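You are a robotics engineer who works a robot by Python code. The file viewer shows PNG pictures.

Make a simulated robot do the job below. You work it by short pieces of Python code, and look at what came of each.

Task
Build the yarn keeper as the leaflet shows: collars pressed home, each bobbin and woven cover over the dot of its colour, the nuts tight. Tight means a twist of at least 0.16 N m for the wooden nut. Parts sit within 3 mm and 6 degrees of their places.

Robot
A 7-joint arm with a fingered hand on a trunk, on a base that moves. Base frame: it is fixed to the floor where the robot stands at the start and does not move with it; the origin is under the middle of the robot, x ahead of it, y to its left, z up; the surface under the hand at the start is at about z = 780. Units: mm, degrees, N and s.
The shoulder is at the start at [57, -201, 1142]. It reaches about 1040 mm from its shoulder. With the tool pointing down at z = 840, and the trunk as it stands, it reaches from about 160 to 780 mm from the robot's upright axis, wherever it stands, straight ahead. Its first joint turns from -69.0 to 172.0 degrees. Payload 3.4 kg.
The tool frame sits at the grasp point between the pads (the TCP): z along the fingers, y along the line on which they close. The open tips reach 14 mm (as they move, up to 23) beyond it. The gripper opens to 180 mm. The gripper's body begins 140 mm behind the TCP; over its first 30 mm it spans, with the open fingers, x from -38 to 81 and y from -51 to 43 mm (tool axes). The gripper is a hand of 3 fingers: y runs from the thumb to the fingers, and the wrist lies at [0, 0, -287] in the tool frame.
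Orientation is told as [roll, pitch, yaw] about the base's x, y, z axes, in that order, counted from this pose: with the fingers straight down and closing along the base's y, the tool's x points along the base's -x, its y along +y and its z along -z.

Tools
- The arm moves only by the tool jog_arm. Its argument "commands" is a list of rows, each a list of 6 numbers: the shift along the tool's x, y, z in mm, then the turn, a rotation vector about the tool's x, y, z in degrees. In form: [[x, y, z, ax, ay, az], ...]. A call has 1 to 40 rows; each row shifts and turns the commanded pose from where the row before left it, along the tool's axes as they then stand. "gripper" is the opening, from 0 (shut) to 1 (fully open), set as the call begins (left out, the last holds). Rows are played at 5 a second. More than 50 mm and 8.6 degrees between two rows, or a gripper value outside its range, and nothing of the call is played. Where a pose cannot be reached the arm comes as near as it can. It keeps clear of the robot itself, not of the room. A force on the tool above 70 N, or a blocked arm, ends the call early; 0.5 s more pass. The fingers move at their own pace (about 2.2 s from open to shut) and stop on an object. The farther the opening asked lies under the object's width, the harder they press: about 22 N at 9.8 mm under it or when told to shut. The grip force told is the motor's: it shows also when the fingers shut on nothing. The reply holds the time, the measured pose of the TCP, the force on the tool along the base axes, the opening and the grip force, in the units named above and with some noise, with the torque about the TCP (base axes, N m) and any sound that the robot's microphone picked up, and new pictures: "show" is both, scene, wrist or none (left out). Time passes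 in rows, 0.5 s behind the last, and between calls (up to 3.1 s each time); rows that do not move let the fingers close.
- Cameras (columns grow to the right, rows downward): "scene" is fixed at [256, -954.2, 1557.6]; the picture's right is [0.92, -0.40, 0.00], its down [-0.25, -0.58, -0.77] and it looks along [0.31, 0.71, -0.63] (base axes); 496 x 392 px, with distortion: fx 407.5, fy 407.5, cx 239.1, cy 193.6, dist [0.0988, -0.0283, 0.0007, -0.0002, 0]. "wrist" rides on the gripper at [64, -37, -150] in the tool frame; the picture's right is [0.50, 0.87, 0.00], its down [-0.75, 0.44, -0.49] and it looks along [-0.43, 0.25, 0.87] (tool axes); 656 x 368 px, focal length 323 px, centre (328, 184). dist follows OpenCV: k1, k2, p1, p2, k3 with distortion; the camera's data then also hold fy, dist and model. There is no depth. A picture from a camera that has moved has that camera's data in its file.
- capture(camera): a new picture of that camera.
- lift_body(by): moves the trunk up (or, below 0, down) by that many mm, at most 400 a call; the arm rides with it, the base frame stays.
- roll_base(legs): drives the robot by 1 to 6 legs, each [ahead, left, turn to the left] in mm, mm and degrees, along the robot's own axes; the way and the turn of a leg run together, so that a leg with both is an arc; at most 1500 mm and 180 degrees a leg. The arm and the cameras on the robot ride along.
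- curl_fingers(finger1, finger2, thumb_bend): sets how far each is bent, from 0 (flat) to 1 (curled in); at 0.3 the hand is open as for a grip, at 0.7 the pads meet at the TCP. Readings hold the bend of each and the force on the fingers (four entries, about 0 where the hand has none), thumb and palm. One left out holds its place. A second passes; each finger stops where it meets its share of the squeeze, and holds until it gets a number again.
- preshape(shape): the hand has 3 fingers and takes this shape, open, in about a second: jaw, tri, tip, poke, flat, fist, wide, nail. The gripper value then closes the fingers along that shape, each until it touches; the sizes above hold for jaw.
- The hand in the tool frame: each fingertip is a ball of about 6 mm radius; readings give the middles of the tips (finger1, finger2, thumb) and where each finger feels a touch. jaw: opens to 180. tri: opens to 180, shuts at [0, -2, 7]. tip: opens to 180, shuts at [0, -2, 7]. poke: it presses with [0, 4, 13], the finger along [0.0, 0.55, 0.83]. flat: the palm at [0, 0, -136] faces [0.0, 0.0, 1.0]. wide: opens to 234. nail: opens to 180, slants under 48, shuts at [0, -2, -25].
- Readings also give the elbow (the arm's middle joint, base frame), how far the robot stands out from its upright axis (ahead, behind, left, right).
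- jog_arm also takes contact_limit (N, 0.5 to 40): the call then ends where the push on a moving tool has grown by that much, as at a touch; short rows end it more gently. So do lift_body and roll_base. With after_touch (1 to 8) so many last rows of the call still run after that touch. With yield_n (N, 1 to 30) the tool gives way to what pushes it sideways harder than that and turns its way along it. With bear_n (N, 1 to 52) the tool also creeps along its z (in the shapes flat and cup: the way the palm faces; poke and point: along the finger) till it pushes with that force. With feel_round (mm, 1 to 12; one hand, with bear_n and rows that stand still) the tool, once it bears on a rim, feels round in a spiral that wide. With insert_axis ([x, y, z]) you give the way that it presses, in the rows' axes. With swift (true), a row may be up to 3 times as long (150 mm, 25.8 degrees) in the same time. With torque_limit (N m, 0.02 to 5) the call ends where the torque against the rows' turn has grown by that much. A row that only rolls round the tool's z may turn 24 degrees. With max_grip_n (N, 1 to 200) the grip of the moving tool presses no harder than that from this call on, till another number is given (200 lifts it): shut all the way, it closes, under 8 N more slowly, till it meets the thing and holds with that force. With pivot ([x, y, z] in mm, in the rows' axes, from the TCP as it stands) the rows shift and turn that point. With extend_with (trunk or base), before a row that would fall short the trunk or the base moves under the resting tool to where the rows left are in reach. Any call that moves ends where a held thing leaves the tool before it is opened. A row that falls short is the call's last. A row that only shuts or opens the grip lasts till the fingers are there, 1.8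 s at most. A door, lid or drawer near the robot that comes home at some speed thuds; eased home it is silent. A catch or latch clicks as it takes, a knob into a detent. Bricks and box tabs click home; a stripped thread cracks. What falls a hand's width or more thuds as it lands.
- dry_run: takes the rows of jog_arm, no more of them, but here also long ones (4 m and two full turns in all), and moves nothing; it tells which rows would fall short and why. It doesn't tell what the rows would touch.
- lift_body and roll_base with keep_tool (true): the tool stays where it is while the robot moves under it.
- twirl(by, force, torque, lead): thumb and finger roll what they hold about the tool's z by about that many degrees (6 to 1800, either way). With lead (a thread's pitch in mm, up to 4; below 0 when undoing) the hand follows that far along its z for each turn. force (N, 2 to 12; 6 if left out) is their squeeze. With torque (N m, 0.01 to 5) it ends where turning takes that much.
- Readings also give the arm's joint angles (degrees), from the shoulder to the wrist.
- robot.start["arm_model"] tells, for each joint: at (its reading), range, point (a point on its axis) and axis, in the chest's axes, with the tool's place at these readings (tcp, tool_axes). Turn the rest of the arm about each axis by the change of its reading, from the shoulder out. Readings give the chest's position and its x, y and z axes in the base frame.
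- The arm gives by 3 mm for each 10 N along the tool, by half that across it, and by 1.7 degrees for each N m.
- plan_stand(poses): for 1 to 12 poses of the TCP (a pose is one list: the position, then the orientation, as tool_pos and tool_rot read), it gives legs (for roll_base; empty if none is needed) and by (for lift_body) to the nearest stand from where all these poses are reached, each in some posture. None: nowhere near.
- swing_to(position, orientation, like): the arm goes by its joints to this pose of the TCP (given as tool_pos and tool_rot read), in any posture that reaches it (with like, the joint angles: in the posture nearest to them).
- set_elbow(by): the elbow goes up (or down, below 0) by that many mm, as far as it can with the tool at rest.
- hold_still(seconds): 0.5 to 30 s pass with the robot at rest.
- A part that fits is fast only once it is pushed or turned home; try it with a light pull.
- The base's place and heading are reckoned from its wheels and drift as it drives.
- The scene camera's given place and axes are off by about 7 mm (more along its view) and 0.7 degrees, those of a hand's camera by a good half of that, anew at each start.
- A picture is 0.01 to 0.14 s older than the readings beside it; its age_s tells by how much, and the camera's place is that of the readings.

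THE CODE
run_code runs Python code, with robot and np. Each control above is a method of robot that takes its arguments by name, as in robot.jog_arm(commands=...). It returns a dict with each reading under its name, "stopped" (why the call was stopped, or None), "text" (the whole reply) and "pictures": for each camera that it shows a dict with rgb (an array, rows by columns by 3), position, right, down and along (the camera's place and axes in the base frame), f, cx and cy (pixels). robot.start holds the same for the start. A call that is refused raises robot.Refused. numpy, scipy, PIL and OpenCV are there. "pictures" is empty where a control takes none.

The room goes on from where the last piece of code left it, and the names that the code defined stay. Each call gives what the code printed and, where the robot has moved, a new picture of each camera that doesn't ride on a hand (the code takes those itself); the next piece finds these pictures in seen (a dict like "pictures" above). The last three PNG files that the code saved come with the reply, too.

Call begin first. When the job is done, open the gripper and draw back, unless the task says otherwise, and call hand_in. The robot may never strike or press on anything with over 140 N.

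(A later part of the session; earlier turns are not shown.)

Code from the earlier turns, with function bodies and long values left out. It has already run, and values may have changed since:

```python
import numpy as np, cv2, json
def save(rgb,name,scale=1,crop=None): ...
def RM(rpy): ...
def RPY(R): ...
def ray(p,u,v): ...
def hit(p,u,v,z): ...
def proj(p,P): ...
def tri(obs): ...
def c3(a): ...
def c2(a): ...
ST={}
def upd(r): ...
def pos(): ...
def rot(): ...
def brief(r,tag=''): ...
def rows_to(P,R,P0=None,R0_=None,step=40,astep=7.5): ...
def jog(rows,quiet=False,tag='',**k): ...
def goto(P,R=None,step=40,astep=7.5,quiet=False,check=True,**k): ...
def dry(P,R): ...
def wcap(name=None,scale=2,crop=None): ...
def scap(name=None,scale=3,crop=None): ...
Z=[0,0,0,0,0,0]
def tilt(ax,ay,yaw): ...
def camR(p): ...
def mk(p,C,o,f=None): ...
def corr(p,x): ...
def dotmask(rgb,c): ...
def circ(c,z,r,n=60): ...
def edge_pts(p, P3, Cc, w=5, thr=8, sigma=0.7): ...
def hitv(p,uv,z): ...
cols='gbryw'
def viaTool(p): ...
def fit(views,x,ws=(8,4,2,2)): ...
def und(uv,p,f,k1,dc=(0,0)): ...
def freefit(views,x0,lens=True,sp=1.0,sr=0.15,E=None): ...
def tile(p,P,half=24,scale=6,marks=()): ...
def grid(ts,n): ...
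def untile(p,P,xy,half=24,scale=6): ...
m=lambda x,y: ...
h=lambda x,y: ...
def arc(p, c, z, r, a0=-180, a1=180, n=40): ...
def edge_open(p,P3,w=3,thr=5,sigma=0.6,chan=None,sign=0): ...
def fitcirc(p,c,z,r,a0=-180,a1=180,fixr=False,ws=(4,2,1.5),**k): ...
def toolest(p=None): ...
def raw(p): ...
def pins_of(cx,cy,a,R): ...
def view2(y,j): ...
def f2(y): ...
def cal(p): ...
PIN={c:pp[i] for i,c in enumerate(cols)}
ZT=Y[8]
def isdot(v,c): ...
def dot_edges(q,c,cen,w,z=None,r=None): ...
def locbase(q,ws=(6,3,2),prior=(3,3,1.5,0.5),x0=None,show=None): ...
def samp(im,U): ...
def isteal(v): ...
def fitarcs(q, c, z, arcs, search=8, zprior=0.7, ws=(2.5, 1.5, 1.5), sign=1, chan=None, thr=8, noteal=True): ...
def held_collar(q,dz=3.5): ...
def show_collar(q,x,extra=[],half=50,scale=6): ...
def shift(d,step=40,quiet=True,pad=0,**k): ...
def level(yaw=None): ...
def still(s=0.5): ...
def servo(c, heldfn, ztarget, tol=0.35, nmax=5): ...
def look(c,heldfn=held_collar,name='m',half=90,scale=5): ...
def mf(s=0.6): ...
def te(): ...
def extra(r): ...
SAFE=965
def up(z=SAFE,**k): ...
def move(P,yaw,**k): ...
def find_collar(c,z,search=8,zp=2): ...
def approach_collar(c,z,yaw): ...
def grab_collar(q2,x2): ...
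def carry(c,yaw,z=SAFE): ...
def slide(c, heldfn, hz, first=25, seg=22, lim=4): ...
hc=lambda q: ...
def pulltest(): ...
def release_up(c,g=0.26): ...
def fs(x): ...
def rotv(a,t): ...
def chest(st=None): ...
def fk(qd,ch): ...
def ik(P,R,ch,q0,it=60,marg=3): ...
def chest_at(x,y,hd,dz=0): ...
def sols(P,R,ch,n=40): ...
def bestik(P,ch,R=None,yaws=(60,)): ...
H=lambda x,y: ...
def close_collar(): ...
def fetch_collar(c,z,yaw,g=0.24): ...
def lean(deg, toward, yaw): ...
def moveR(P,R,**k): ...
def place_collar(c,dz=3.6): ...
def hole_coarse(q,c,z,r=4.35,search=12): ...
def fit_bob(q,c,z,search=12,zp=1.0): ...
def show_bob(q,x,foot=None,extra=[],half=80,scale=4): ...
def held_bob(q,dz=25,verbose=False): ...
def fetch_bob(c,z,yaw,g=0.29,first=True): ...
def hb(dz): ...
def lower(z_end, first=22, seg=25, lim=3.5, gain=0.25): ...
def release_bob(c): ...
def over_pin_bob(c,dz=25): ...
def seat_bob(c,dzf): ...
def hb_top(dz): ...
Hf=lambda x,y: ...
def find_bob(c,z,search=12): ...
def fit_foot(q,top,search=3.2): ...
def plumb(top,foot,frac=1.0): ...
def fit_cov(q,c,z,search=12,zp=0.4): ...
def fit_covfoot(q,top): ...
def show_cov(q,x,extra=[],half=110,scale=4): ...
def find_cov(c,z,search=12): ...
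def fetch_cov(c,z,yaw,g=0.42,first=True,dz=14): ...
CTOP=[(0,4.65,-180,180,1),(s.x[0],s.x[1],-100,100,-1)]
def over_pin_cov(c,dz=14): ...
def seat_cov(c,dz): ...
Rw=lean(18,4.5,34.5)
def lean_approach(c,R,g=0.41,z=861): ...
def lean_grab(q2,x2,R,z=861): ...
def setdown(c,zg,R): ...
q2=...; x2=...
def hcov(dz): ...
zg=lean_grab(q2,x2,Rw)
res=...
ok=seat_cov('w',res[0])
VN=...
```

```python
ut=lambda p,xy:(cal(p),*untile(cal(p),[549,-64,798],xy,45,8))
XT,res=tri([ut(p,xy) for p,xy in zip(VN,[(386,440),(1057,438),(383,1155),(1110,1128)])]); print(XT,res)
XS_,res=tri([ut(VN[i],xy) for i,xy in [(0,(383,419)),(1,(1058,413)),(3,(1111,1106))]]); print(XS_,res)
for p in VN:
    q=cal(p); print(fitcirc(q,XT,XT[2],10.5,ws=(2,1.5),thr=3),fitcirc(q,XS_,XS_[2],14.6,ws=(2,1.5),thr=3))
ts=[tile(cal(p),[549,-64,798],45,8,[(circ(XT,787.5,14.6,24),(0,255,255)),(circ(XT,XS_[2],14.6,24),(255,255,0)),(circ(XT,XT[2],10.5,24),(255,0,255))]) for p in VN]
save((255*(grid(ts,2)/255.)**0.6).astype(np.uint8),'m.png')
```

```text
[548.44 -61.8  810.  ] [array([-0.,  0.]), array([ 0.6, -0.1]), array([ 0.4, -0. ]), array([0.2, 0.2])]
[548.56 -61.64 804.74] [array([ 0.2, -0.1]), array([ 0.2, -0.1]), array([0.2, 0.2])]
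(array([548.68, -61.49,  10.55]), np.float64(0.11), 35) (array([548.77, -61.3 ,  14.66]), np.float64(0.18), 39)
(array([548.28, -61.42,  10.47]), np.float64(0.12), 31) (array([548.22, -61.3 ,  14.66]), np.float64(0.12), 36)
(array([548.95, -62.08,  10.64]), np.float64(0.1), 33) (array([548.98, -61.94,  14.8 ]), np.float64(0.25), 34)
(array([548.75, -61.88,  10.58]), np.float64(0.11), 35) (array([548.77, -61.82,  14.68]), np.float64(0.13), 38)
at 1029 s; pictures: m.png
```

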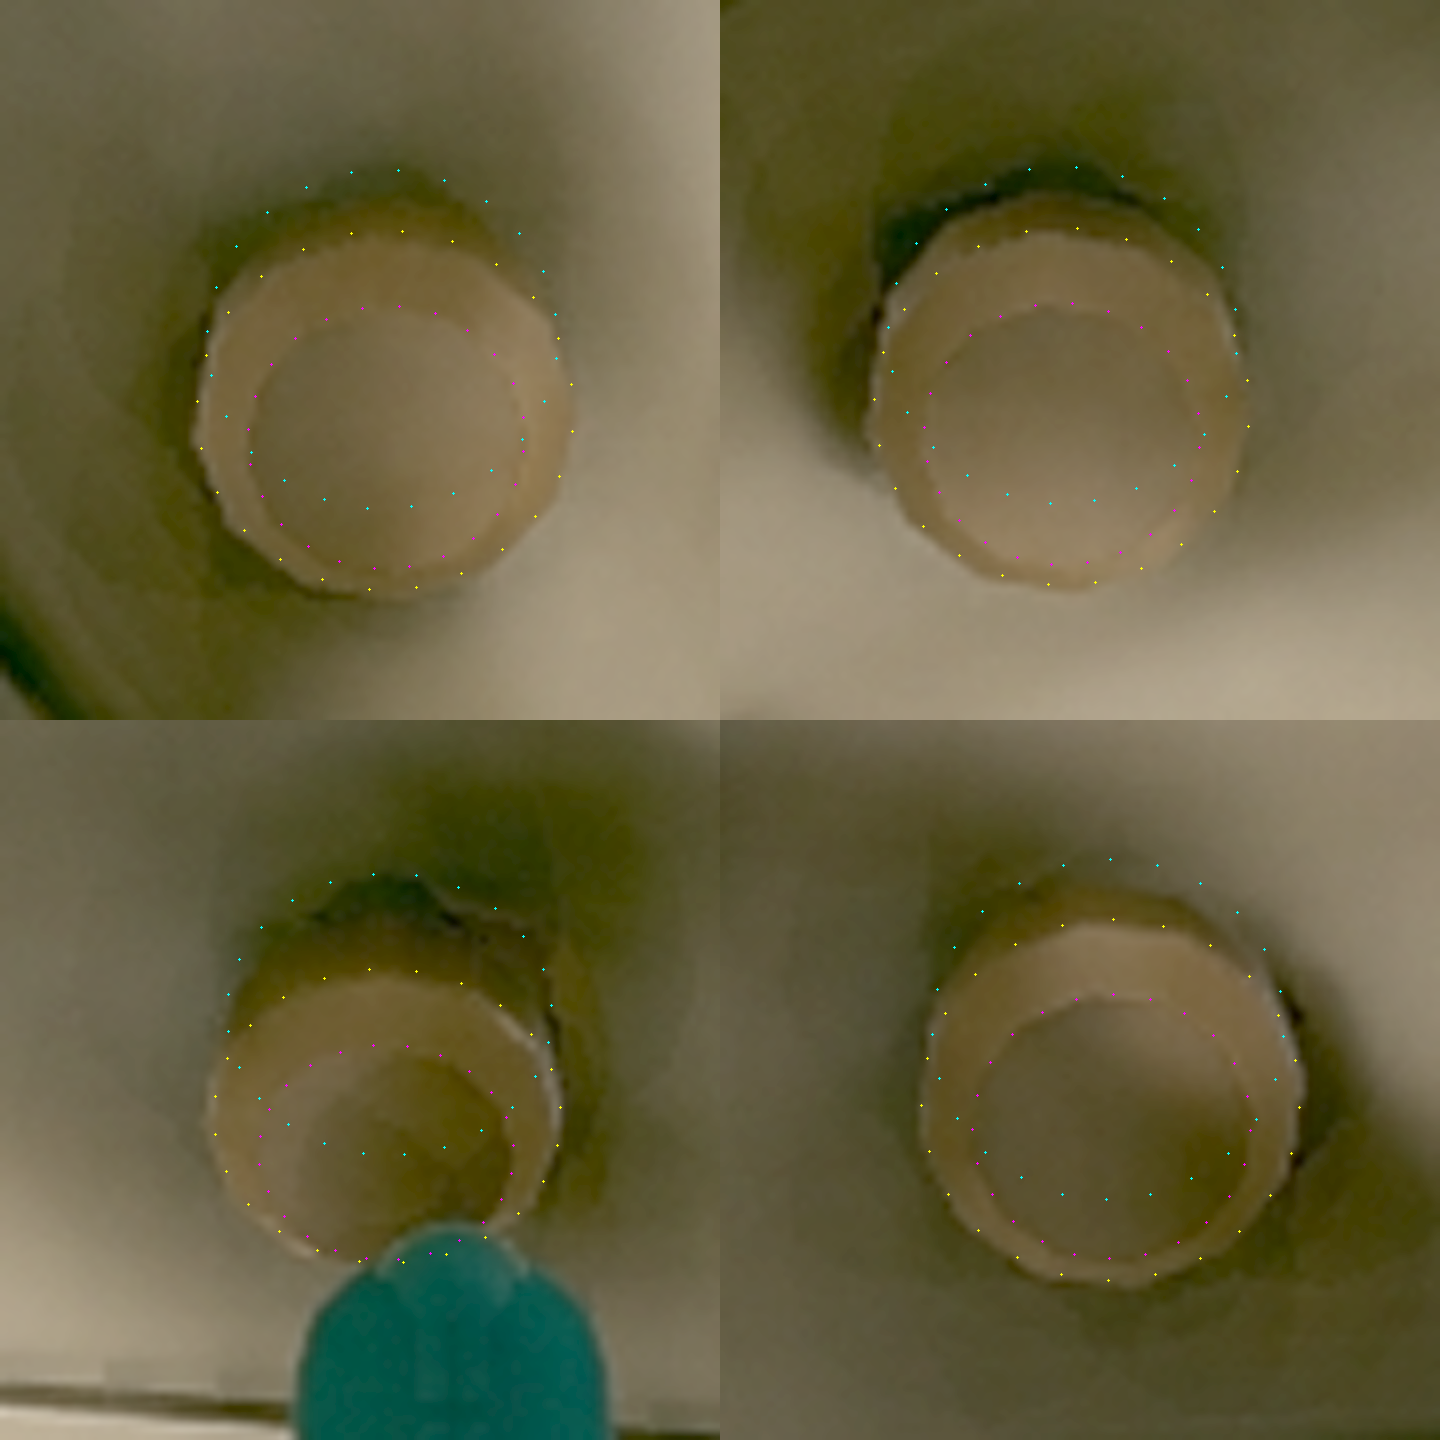

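```python
HN=22
NUT=[(0,10.5,-180,180,0),(-5.2,14.68,-180,180,0)]
def fit_nut(q,c,z,search=8,zp=0.4): return fitarcs(q,c,z,NUT,search=search,zprior=zp,ws=(2,1.5,1.2),thr=2.5,sign=0)
def show_nut(q,x,extra=[],half=55,scale=6):
    im=tile(q,x-[0,0,6],half,scale,[(circ(x,x[2],10.5,24),(255,0,255)),(circ(x,x[2]-5.2,14.68,30),(255,255,0)),(arc(q,x,x[2]-16,14.68,120,240,9),(0,255,255))]+extra)
    return (255*(im/255.)**0.7).astype(np.uint8)
def find_nut(c,z,search=8):
    still(); q=cal(wcap()); a=fit_nut(q,c,z,search,0.2); print(' nut',a,'te',q['te']); return q,a[0]
def fetch_nut(c,z,yaw,g=0.24,first=True):
    if first: move([*c,SAFE],yaw,gripper=g)
    move([*c,z+55],yaw,step=25,gripper=g); level()
    q1,x1=find_nut(c,z,9)
    shift([*(x1[:2]-q1['te'][:2]),z+24-q1['te'][2]],step=15)
    q2,x2=find_nut(x1,z,3.2)
    save(grid([show_nut(q1,x1),show_nut(q2,x2)],2),'m.png')
    if np.linalg.norm(x2[:2]-x1[:2])>2.5 or np.linalg.norm(x2[:2]-q2['te'][:2])>4 or x2[2]<z-3: print('moved?'); return None
    shift([*(x2[:2]-q2['te'][:2]),0]); r=shift([0,0,z-3-te()[2]],step=3,contact_limit=2.5)
    if r['stopped']: return None
    q3,x3=find_nut(x2,z,2.4)
    if np.linalg.norm(x3[:2]-x2[:2])>2.5: print('moved?'); return None
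    shift([*(x3[:2]-q3['te'][:2]),z-3-q3['te'][2]]); t=te()
    r=jog([Z]*7,gripper=0,max_grip_n=10,quiet=True); print(ST['finger forces'],t,ST['opening'],extra(r))
    r=jog([[0,0,-8,0,0,0]]*3+[[0,0,-25,0,0,0]]*2,quiet=True); still()
    q=cal(wcap()); a=fit_nut(q,q['te'],q['te'][2]+z-t[2],5.6,0.7); print(' held',a[0]-q['te'],a[1:],ST['opening'],ST['finger forces']); save(show_nut(q,a[0],half=70),'g.png'); return z-t[2]
dzn=fetch_nut([548.6,-61.7],810,34.5,first=False); print(dzn)
```

```text
nut (array([548.6 , -62.36, 810.02]), np.float64(0.14), [72, 84]) te [547.81 -63.92 864.7 ]
 nut (array([548.5 , -62.52, 809.9 ]), np.float64(0.14), [83, 83]) te [548.8  -62.46 833.8 ]
 nut (array([548.86, -62.59, 809.97]), np.float64(0.13), [62, 80]) te [549.34 -61.74 807.15]
[8.4, 9.4, 0.0, 0.0, 8.8, 0.0] [549.33 -61.68 807.1 ] 25.2 []
 held [-0.07  1.44  2.34] (np.float64(0.16), [68, 65]) 25.6 [8.7, 10.4, 0.1, 0.0, 8.8, 0.0]
2.900159587651956
at 1042 s; pictures: scene, m.png, g.png
```

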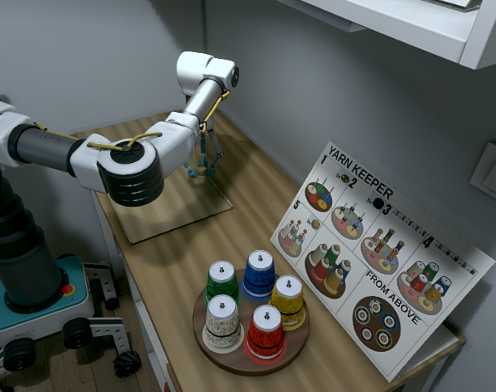

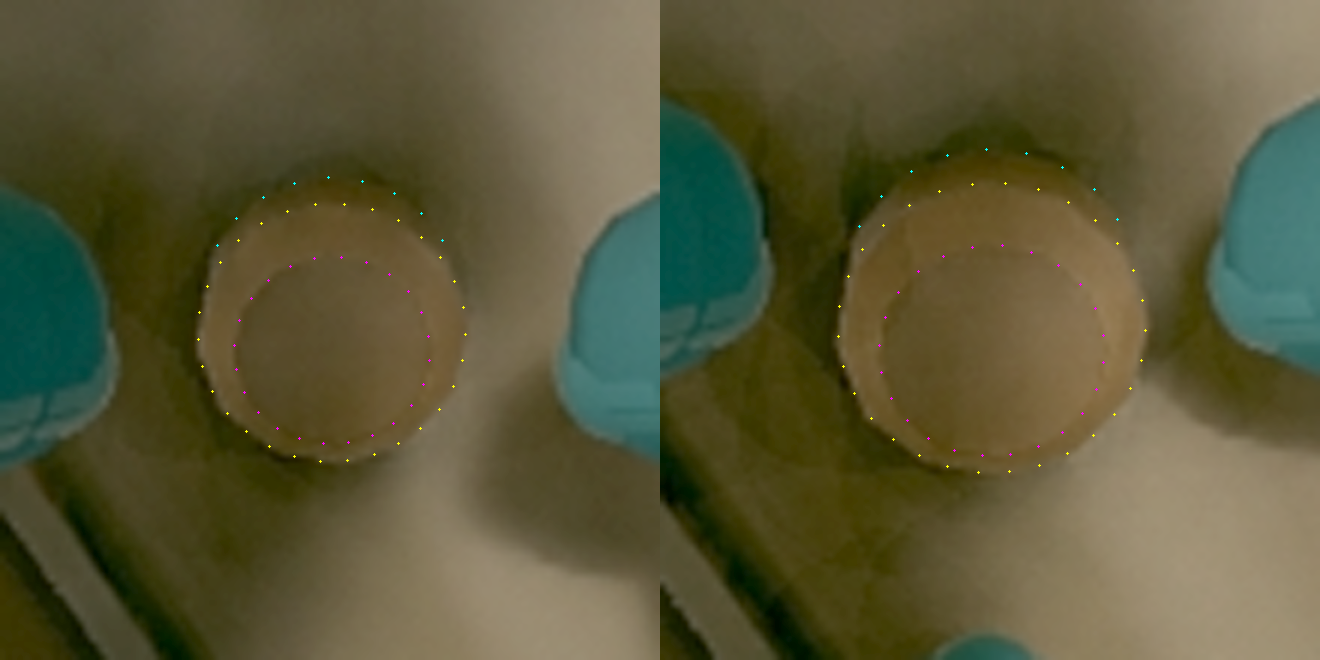

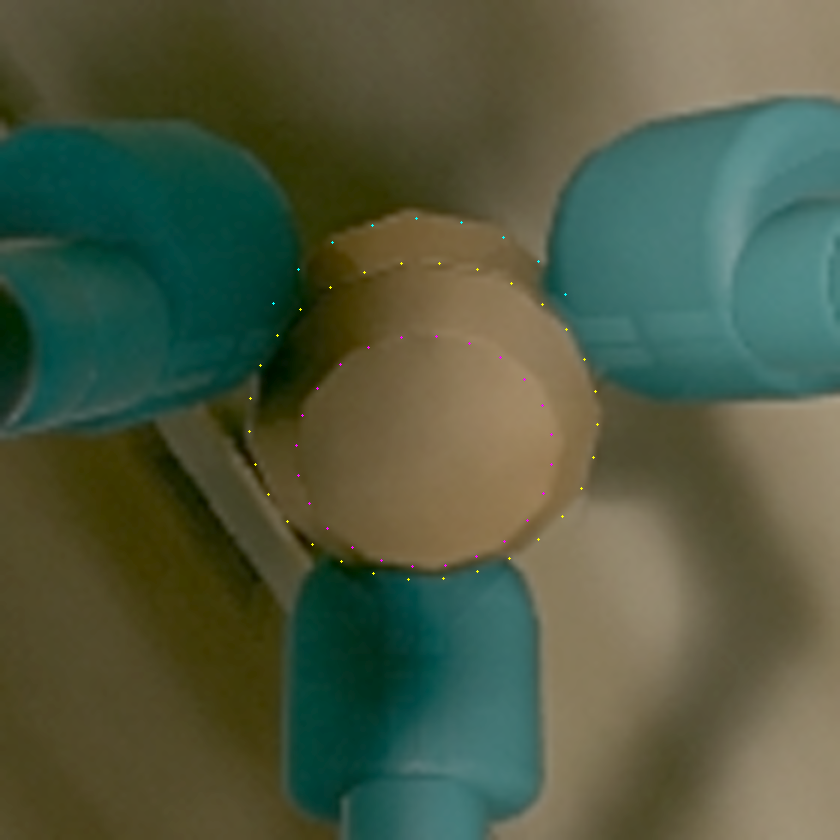

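```python
def q7(): return ST['joint angles'][6]
def yawnow(): return RPY(rot())[2]
def turn(deg,**k):
    n=int(np.ceil(abs(deg)/22)); return jog([[0,0,0,0,0,deg/n]]*n,quiet=True,**k)
def nut_tilt(q,x):
    a=fitarcs(q,x,x[2],[NUT[0]],search=0,zprior=0.01,ws=(2,1.5),thr=2.5,sign=0); b=fitarcs(q,x,x[2],[NUT[1]],search=0,zprior=0.01,ws=(2,1.5),thr=2.5,sign=0)
    c=fitarcs(q,x,x[2],[(-16.3,14.68,145,215,0)],search=0,zprior=0.01,ws=(2,1.5),thr=2.5,sign=0)
    print(' top',a[0][:2]-x[:2],a[1:],'shoulder',b[0][:2]-x[:2],b[1:],'band',c[0][:2]-x[:2],c[1:])
def over_pin_nut(c,dz,q7t=-150):
    up(); move([520,-280,SAFE],70); move([*(PIN[c]+[-2,-0.3]),985],80); turn(q7t-q7()); level(); print(ST['joint angles'],yawnow())
    still(); q=cal(wcap()); a=fit_nut(q,q['te'],q['te'][2]+dz,5.6,0.7); pc,x,n,res=locbase(q); print(' held',a[0]-q['te'],a[1:],'base',x,n,res); nut_tilt(q,a[0])
    save(show_nut(q,a[0],[(circ(pc[k],ZT+x[2],3,12),(0,255,0)) for k in cols],half=110,scale=6),'m.png')
    return q,a
q,a=over_pin_nut('b',2.5)
```

```text
[99.3, 72.2, -72.3, 64.6, -98.6, 108.7, -149.6] -129.4
 held [ 0.4  -0.15  3.82] (np.float64(0.18), [76, 69]) base [-2.59 -0.96 -0.24 -0.12] {'g': 16, 'b': 46, 'r': 24, 'y': 5, 'w': 17} 0.14
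 top [0.03 0.06] (np.float64(0.14), [84]) shoulder [-0.09 -0.2 ] (np.float64(0.3), [80]) band [ 0.02 -0.44] (np.float64(0.09), [17])
at 1050 s; pictures: scene, m.png
```

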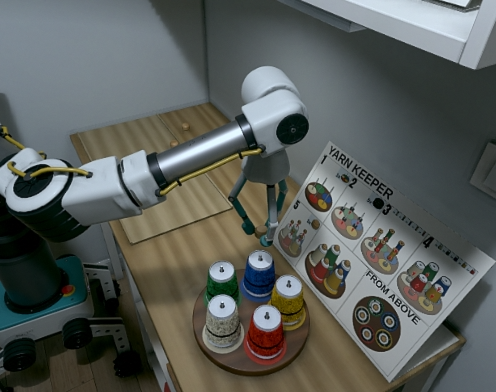

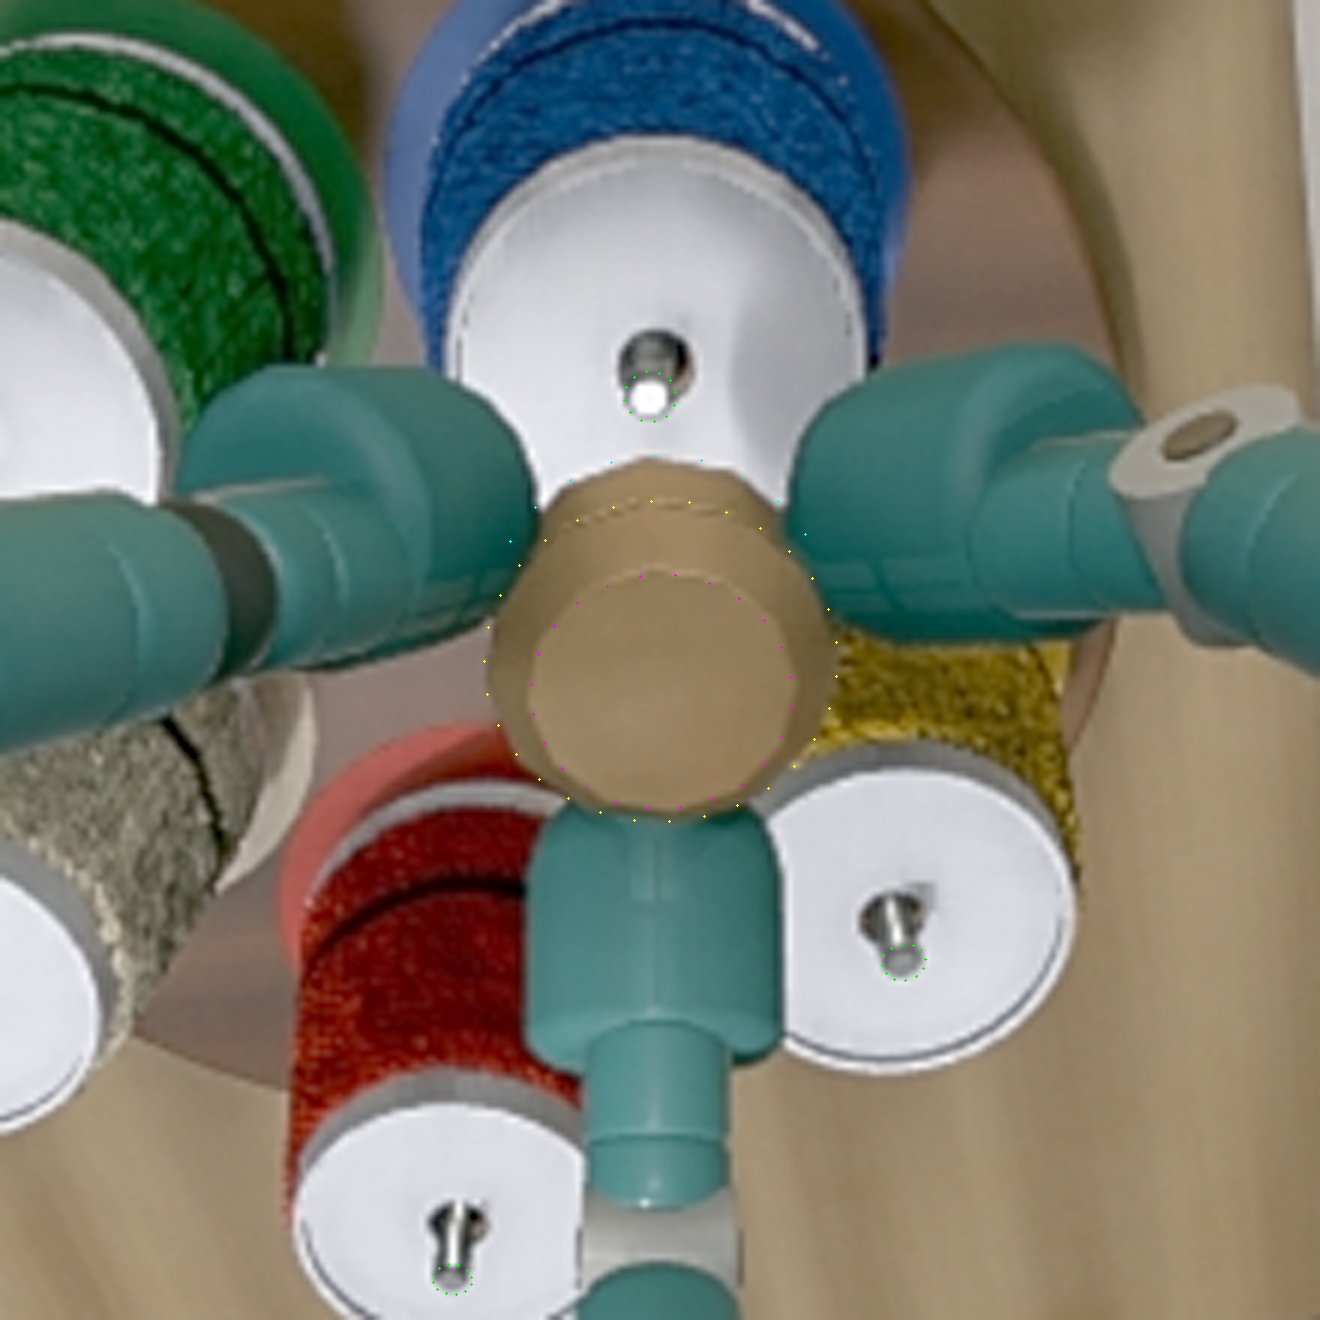

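```python
def hnut(off):
    def fn(q): return fit_nut(q,q['te']+off,q['te'][2]+off[2],1.6,0.2)
    return fn
off=a[0]-q['te']; off[2]=3.0; fn=hnut(off)
q,a,pc,d=servo('b',fn,HN+4,tol=0.4,nmax=7); off=a[0]-q['te']
r=shift([0,0,-16],step=1,contact_limit=2.5); F=mf(); q=cal(wcap()); a=fn(q); pc,x,n,res=locbase(q)
print('nut bottom below tip',ZT+x[2]-(a[0][2]-HN),'pin-nut',pc['b']-a[0][:2],F,ST['wrist_torque'],extra(r),a[0]-q['te'])
save(show_nut(q,a[0],[(circ(pc[k],ZT+x[2],3,12),(0,255,0)) for k in cols],half=110,scale=6),'m.png')
```

```text
servo [ -0.52   0.29 -53.4 ] | base [-2.6  -0.97 -0.03 -0.12] 109 0.16 | held [ 0.33 -0.53  3.1 ] (np.float64(0.16), [75, 72]) te [ 539.73 -439.6   983.66] 24.4
 servo [ 0.54 -0.14 -0.81] | base [-2.21 -0.46  0.34 -0.17] 95 0.13 | held [ 0.48 -0.07  3.94] (np.float64(0.17), [78, 71]) te [ 538.97 -439.16  930.6 ] 24.4
 servo [-0.46  0.4   1.06] | base [-2.52 -0.17  0.74 -0.09] 100 0.12 | held [ 0.6  -1.04  2.98] (np.float64(0.18), [74, 74]) te [ 539.46 -438.37  930.1 ] 26.5
 servo [-0.29  0.57 -0.44] | base [-1.87 -0.12 -0.24 -0.15] 100 0.13 | held [ 0.61 -1.02  3.  ] (np.float64(0.18), [72, 73]) te [ 539.99 -438.56  930.6 ] 26.5
 servo [ 0.64 -0.54 -0.28] | base [-2.01 -0.48  0.29 -0.08] 104 0.12 | held [-0.1  -0.47  3.65] (np.float64(0.19), [76, 71]) te [ 539.56 -438.3   930.32] 25.8
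 servo [-0.39  0.93  0.92] | base [-2.07 -0.13 -0.48 -0.14] 103 0.12 | held [ 0.22 -0.86  3.  ] (np.float64(0.18), [77, 71]) te [ 540.27 -439.09  929.  ] 25.5
 servo [-0.18 -0.38 -0.28] | base [-2.3  -1.34  0.13 -0.09] 99 0.12 | held [ 0.25 -0.88  2.97] (np.float64(0.19), [75, 72]) te [ 539.75 -438.92  930.83] 25.5
 t 1061.2 pos [540.4, -438.2, 925.3] rot [-0.2, -0.1, -129.5] F [-0.6, -0.1, 1.0] T [0.0, 0.0, 0.01] open 25.5 gf 10.1 | stop: stopped in row 9: the force on the tool changed by as much as was asked; the commanded pose now lies on the row's line, as far along as the tool got
nut bottom below tip 0.3538137514487971 pin-nut [-0.43 -0.86] [-1.06 -0.49  0.54] [-0.02, 0.03, 0.02] ["stopped in row 9: the force on the tool changed by as much as was asked; the commanded pose now lies on the row's line, as far along as the tool got"] [ 0.25 -0.59  3.65]
at 1062 s; pictures: scene, m.png
```

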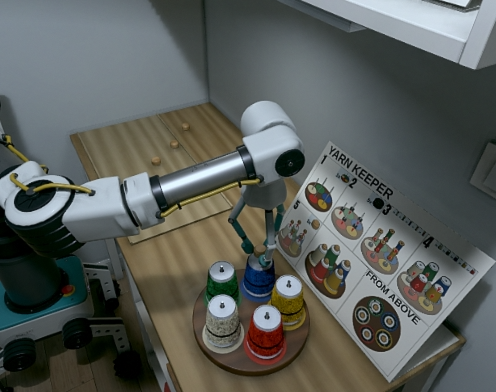

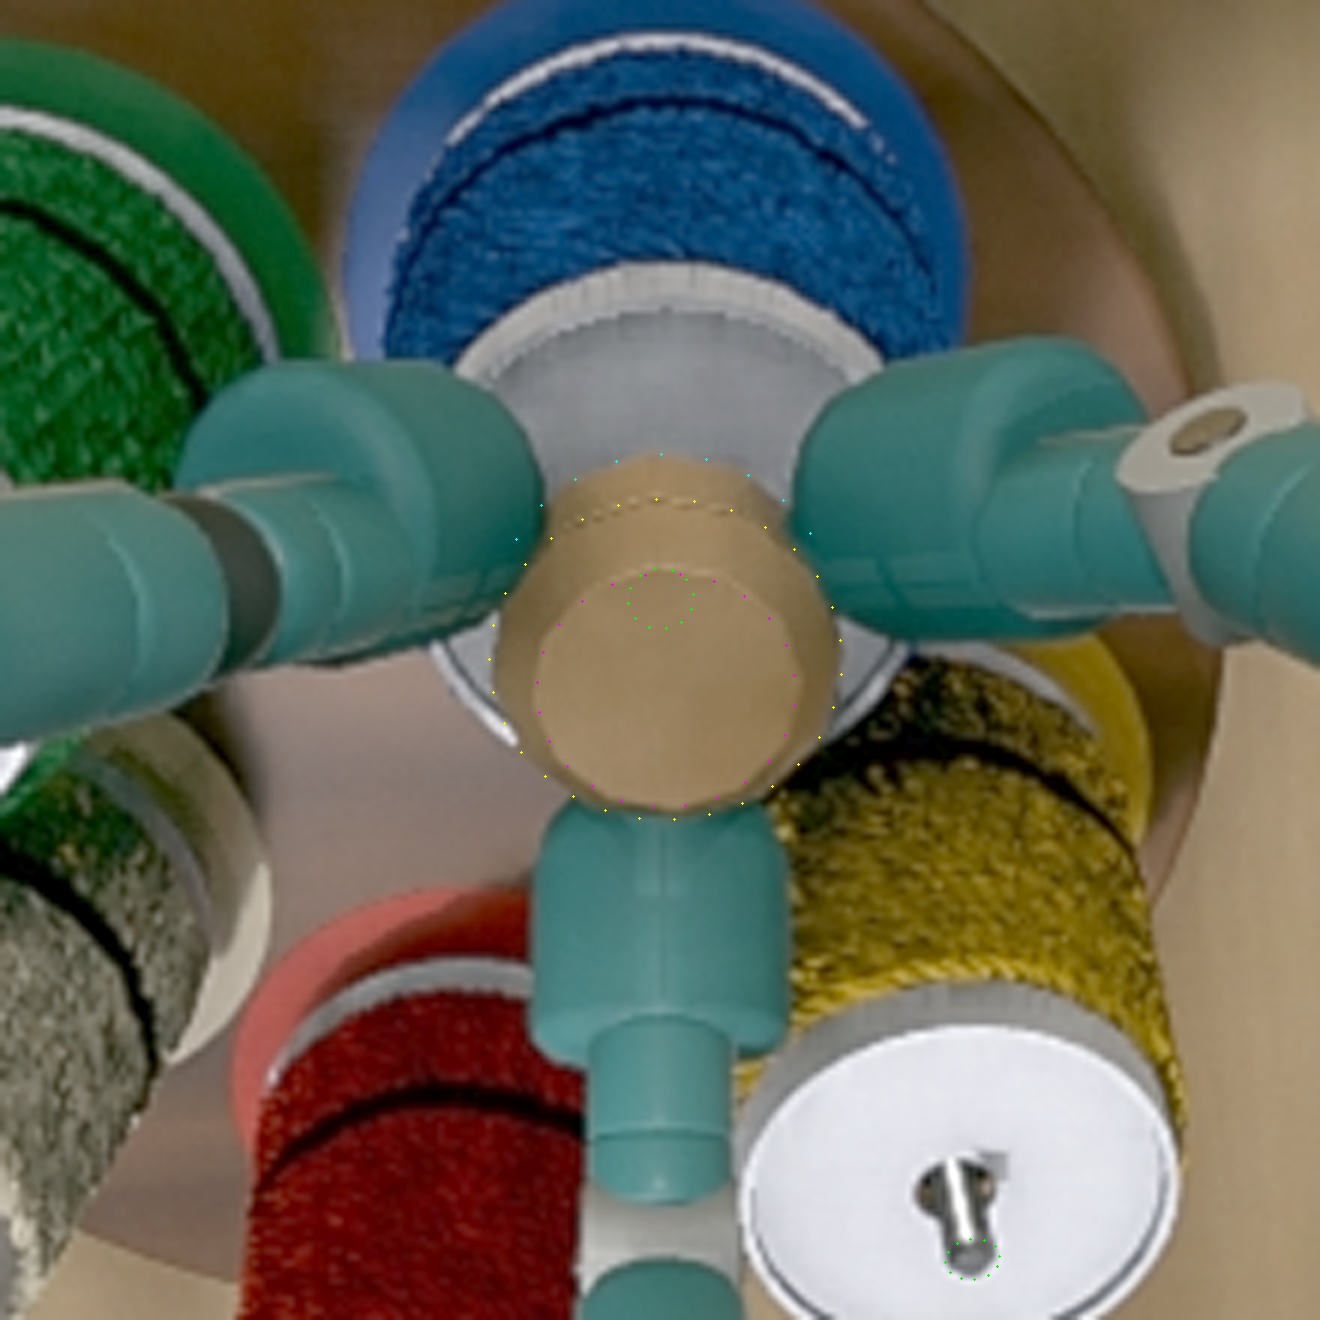

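```python
def nutstate(c,off_t,tag=''):
    F=mf(0.5); T=ST['wrist_torque']; q=cal(wcap()); off=q['Re']@off_t; a=fit_nut(q,q['te']+off,q['te'][2]+off[2],1.6,0.2); pc,x,n,res=locbase(q)
    print(tag,'q7',q7(),'te',q['te'],'depth',np.round(ZT+x[2]-(a[0][2]-HN),2),'pin-nut',pc[c]-a[0][:2],'F',F,'T',T,'off',q['Re'].T@(a[0]-q['te']),'base',x,sum(n.values()))
    return q,a,pc,x,F
shift([-0.3,-0.5,0]); off_t=q['Re'].T@(a[0]-q['te']); off_t[2]=-3.2
r=jog([Z]*4,bear_n=3,quiet=True); print(extra(r)); _=nutstate('b',off_t)
for i in range(4):
    r=jog([[0,0,0,0,0,7.5]]*10,bear_n=3,torque_limit=0.1,pivot=[float(off_t[0]),float(off_t[1]),0],quiet=True); print(extra(r)); q,a,pc,x,F=nutstate('b',off_t)
    if r['stopped']: break
save(show_nut(q,a[0],[(circ(pc[k],ZT+x[2],3,12),(0,255,0)) for k in cols],half=110,scale=5),'m.png')
```

```text
[]
 q7 -148.3 te [ 540.1  -438.95  920.96] depth 5.42 pin-nut [ 0.08 -0.18] F [ 0.07 -0.15  0.26] T [0.02, 0.03, -0.03] off [-0.22  0.72 -3.24] base [-1.53 -0.9   0.22 -0.11] 88
[]
 q7 -73.2 te [ 540.36 -438.56  916.56] depth 9.96 pin-nut [ 0.41 -0.02] F [-0.93 -0.42  2.28] T [-0.02, 0.06, 0.01] off [-0.68  1.36 -3.09] base [-2.69 -0.57  0.22 -0.25] 103
[]
 q7 1.5 te [ 539.52 -439.86  916.51] depth 10.14 pin-nut [-0.1  -0.01] F [1.52 0.11 2.61] T [-0.01, -0.02, 0.01] off [-0.23  0.51 -3.27] base [-3.2  -0.67  0.52 -0.14] 113
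[]
 q7 76.6 te [ 540.13 -439.38  915.47] depth 9.15 pin-nut [0.36 0.47] F [ 1.98 -2.02  3.99] T [-0.01, 0.0, 0.09] off [-0.05  0.02 -4.71] base [-1.66  0.03 -0.06 -0.17] 80
[]
 q7 151.5 te [ 539.88 -438.94  915.32] depth 7.97 pin-nut [ 0.9  -0.62] F [ 0.4  -1.27  2.52] T [-0.08, 0.0, 0.03] off [ 0.35  0.18 -5.69] base [-1.38 -0.24 -0.42 -0.19] 100
at 1076 s; pictures: scene, m.png
```

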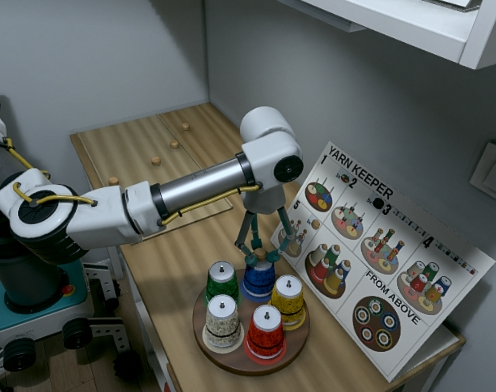

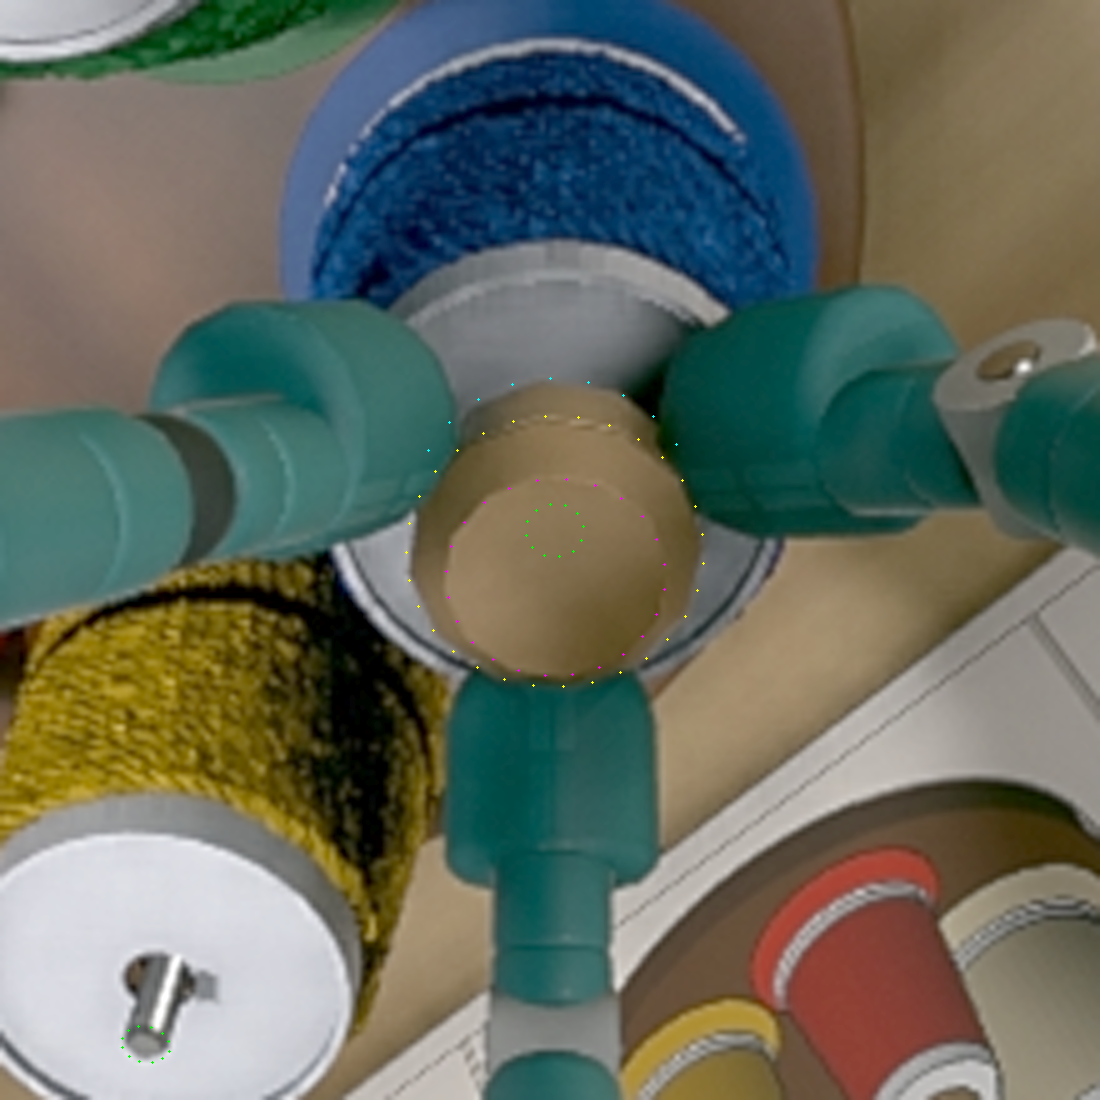

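```python
def free_nut(c,z0):
    still(); q=cal(wcap()); pc,x,n,res=locbase(q); a=fit_nut(q,pc[c],z0,2.4,2.0); h_=a[0][2]-x[2]-ZT
    print(' free nut',a,'top over tip',np.round(h_,2),'te',q['te'],'pin-nut',pc[c]-a[0][:2],'base',x); return q,a,pc,x
def rewind(c,z0,q7t=-155,g=0.245):
    r=jog([Z]*5,gripper=g,quiet=True); shift([0,0,4]); free_nut(c,z0)
    r=turn(q7t-q7()); level(); q,a,pc,x=free_nut(c,z0); return q,a,pc,x
q,a,pc,x=rewind('b',918.5); save(show_nut(q,a[0],half=80),'m.png')
```

```text
free nut (array([ 539.62, -438.86,  921.09]), np.float64(0.19), [74, 62]) top over tip 13.43 te [ 539.12 -438.25  919.41] pin-nut [ 0.55 -0.21] base [-1.98 -0.21  0.27 -0.12]
 free nut (array([ 539.62, -439.26,  921.04]), np.float64(0.15), [74, 63]) top over tip 13.3 te [ 539.5  -439.57  919.33] pin-nut [ 0.16 -0.5 ] base [-2.4  -0.87  0.34 -0.15]
at 1083 s; pictures: scene, m.png
```

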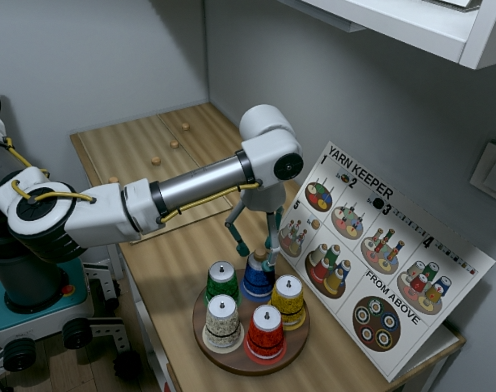

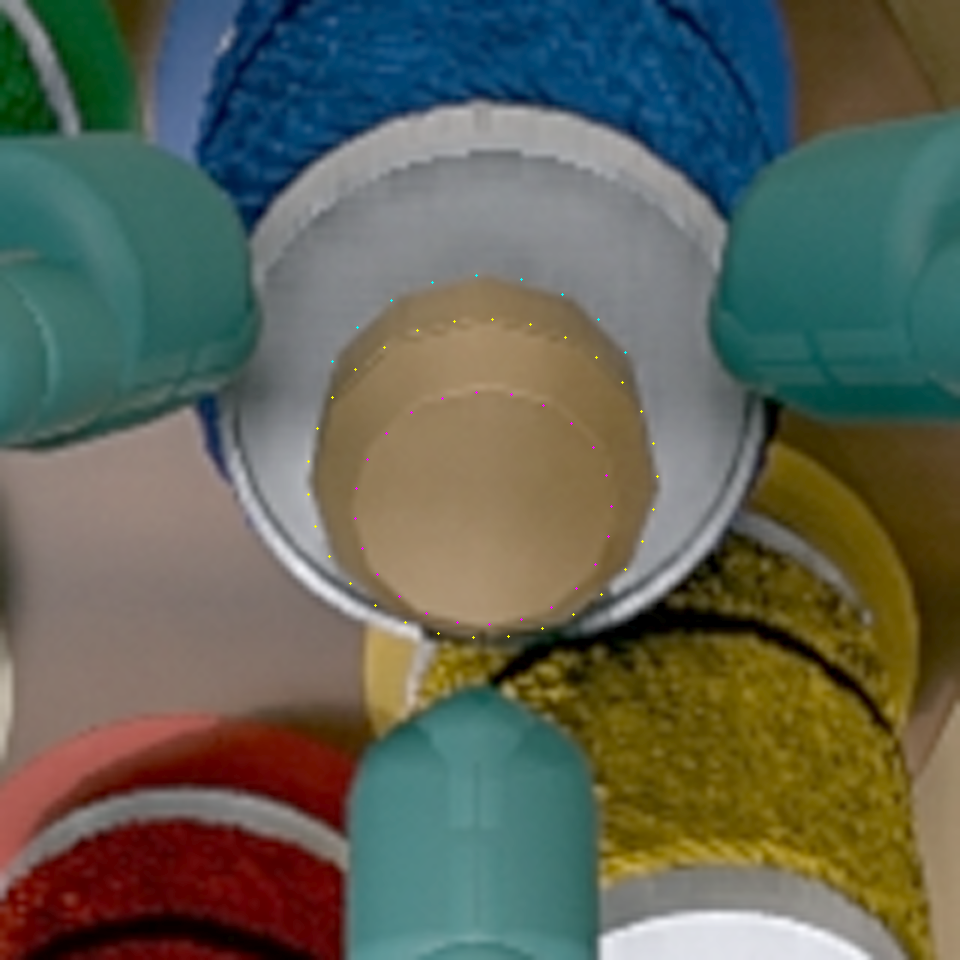

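```python
def nut_z(q,c,pc,x,z0):
    a=fit_nut(q,pc[c],z0,2.4,0.3)[0]; d=a-q['position']; v=pc[c]-q['position'][:2]; t=(v@d[:2])/(d[:2]@d[:2])
    return q['position'][2]+t*d[2]-x[2]-ZT
def tz(n=4):
    v=[]
    for i in range(n): still(0.5); v.append(ST['wrist_torque'][2])
    return np.mean(v)
print('top over tip',nut_z(q,'b',pc,x,919.5))
shift([*(pc['b']-q['te'][:2]),916-q['te'][2]]); r=jog([Z]*7,gripper=0,max_grip_n=10,quiet=True); print(ST['finger forces'],mf(),te(),tz())
for i in range(6):
    r=jog([[0,0,0,0,0,5]]*10,bear_n=2,torque_limit=0.1,quiet=True); T0=ST['wrist_torque']; F=mf(); q=cal(wcap()); pc,x,n,res=locbase(q)
    print(q7(),q['te'],'top',np.round(nut_z(q,'b',pc,x,q['te'][2]+3.5),2),F,T0,np.round(tz(),3),x,extra(r))
    if r['stopped']: break
```

```text
top over tip 12.269512257145948
[8.1, 8.5, 0.0, 0.0, 8.6, 0.0] [ 0.41 -0.15  0.46] [ 539.65 -438.71  915.53] -0.0125
-104.9 [ 540.07 -439.71  914.27] top 11.82 [ 1.33 -2.3   2.22] [-0.04, -0.04, 0.06] 0.032 [-1.74 -0.73 -0.12 -0.07] []
-55.2 [ 539.58 -439.51  913.89] top 11.86 [-0.36 -1.7   2.1 ] [0.0, -0.01, 0.05] 0.017 [-2.12 -0.24 -0.52 -0.24] []
-5.5 [ 539.85 -438.84  914.05] top 10.82 [-1.36  1.4   1.6 ] [0.03, -0.01, 0.02] 0.025 [-1.97  0.22 -0.   -0.06] []
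44.4 [ 539.34 -439.27  913.76] top 11.3 [-1.45  2.58  2.75] [0.04, 0.04, 0.01] 0.032 [-2.36 -0.7  -0.42 -0.06] []
94.5 [ 539.75 -439.06  914.01] top 10.63 [2.19 1.21 1.47] [0.04, -0.06, 0.04] 0.04 [-2.19 -0.83  0.32 -0.23] []
144.6 [ 541.29 -439.52  912.87] top 11.29 [3.37 1.4  1.82] [0.0, -0.04, 0.01] 0.035 [-1.36 -0.69 -0.94 -0.23] []
at 1120 s; pictures: scene
```

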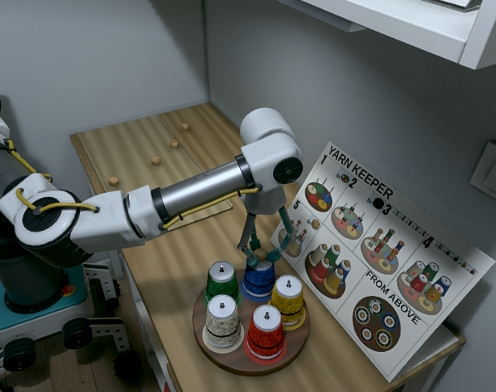

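```python
def regrip(c,zt,q7t=-155,n=10):
    jog([Z]*5,gripper=0.245,quiet=True); shift([0,0,4]); turn(q7t-q7()); level()
    still(); q=cal(wcap()); pc,x,_,_=locbase(q); top=nut_z(q,c,pc,x,zt+4)
    shift([*(pc[c]-q['te'][:2]),zt-q['te'][2]]); r=jog([Z]*7,gripper=0,max_grip_n=n,quiet=True); F=mf()
    print(' regrip: top over tip',np.round(top,2),'base',x,ST['finger forces'],F,te()); return top
def stroke(c,step=4,lim=0.08,q7max=160):
    while q7()<q7max-8:
        n=int(min(40,(q7max-q7())//step))
        r=jog([[0,0,0,0,0,step]]*n,bear_n=2,torque_limit=lim,quiet=True); T0=ST['wrist_torque']
        print('  q7',q7(),pos(),r['ft_force'],T0,extra(r))
        if r['stopped']: return True
    return False
for k in range(3):
    regrip('b',915)
    if stroke('b'): break
print(mf(),tz(),te())
```

```text
regrip: top over tip 11.18 base [-2.38 -0.61 -0.38 -0.07] [9.4, 9.2, 0.0, 0.0, 9.6, 0.1] [-1.2   0.06  0.04] [ 539.77 -439.5   914.64]
  q7 4.8 [ 539.7 -439.7  914.4] [3.0, 0.3, 1.9] [0.01, -0.03, 0.0] []
  q7 156.0 [ 540.5 -439.5  912.8] [-1.0, -1.1, 1.6] [0.0, 0.04, 0.03] []
 regrip: top over tip 10.6 base [-2.14 -0.18  0.06 -0.12] [6.9, 5.9, 0.0, 0.0, 7.1, 0.1] [-1.39  1.32 -0.03] [ 539.15 -439.26  914.84]
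  q7 5.3 [ 541.6 -438.9  912.9] [2.7, 0.9, 1.2] [-0.01, -0.02, 0.01] []
  q7 156.6 [ 539.7 -440.4  912. ] [-3.4, -1.8, 1.9] [0.01, 0.02, 0.0] []
 regrip: top over tip 9.5 base [-2.49 -0.25  0.02 -0.17] [8.8, 8.8, 0.1, 0.1, 9.1, 0.1] [-0.46  0.92 -0.25] [ 540.34 -438.79  914.22]
  q7 6.1 [ 539.6 -439.9  913.8] [0.2, -2.4, 1.0] [0.01, 0.03, 0.02] []
 t 1196.0 pos [538.4, -438.8, 912.6] rot [0.1, 0.2, 2.9] F [-2.6, -0.4, 1.0] T [-0.03, 0.0, 0.08] open 28.2 gf 9.9 | stop: stopped in row 19: the torque grew by the amount asked; the commanded pose is now the measured one
  q7 77.6 [ 538.4 -438.8  912.6] [-2.6, -0.4, 1.0] [-0.03, 0.0, 0.08] ['stopped in row 19: the torque grew by the amount asked; the commanded pose is now the measured one']
[-2.18 -0.28  1.17] 0.13 [ 538.87 -439.13  913.24]
at 1199 s; pictures: scene
```

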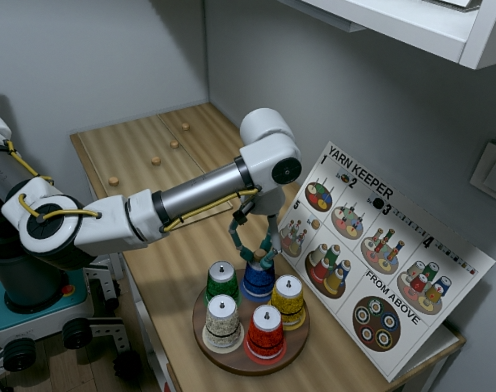

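```python
ims=[]
for i in range(12):
    r=jog([[0,0,0,0,0,3]],quiet=True); T=tz(6); q=cal(wcap()); pc,x,_,_=locbase(q)
    print(q7(),np.round(T,3),ST['mean force'],ST['finger forces'],x,extra(r)); ims.append(q['rgb'][100:215,265:395])
    if T>0.235 or 'heard' in r['text'] or q7()>160: break
save(grid(ims,4),'m.png',3)
```

```text
80.0 0.17 [-1.41, 1.66, 1.43] [8.5, 10.9, 0.1, 0.0, 6.6, 0.0] [-2.23 -0.45 -0.06 -0.23] []
83.3 0.16 [-2.06, -0.06, 0.12] [9.2, 10.2, 0.1, 0.0, 6.6, 0.1] [-2.09 -0.26  0.18 -0.25] []
86.2 0.157 [-1.47, -0.84, 1.86] [8.8, 9.8, 0.0, 0.0, 6.8, 0.0] [-2.07  0.26 -0.49 -0.3 ] []
89.4 -0.018 [2.68, 4.47, 0.47] [8.2, 8.6, 0.0, 0.1, 9.9, 0.0] [-1.44 -0.35  0.41 -0.25] []
92.5 0.005 [2.3, 3.27, 0.61] [7.0, 8.3, 0.1, 0.0, 10.6, 0.0] [-1.66 -0.15  0.13 -0.22] []
95.2 0.052 [2.18, 3.11, 0.03] [7.2, 8.5, 0.0, 0.0, 10.6, 0.1] [-2.28 -0.63  0.67 -0.26] []
98.3 0.152 [1.86, 2.43, 0.33] [7.7, 9.3, 0.0, 0.0, 10.8, 0.0] [-1.67 -1.26  0.2  -0.26] []
101.1 0.187 [1.31, 2.65, 0.12] [7.6, 10.7, 0.0, 0.0, 10.8, 0.1] [-2.09 -0.93 -0.11 -0.24] []
104.1 0.227 [2.19, 2.34, -0.09] [7.7, 10.7, 0.0, 0.0, 11.0, 0.0] [-1.74 -0.85 -0.26 -0.23] []
107.1 0.248 [1.88, 2.29, 0.9] [7.9, 10.7, 0.0, 0.0, 11.1, 0.1] [-2.11 -0.79 -0.48 -0.24] []
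at 1235 s; pictures: scene, m.png
```

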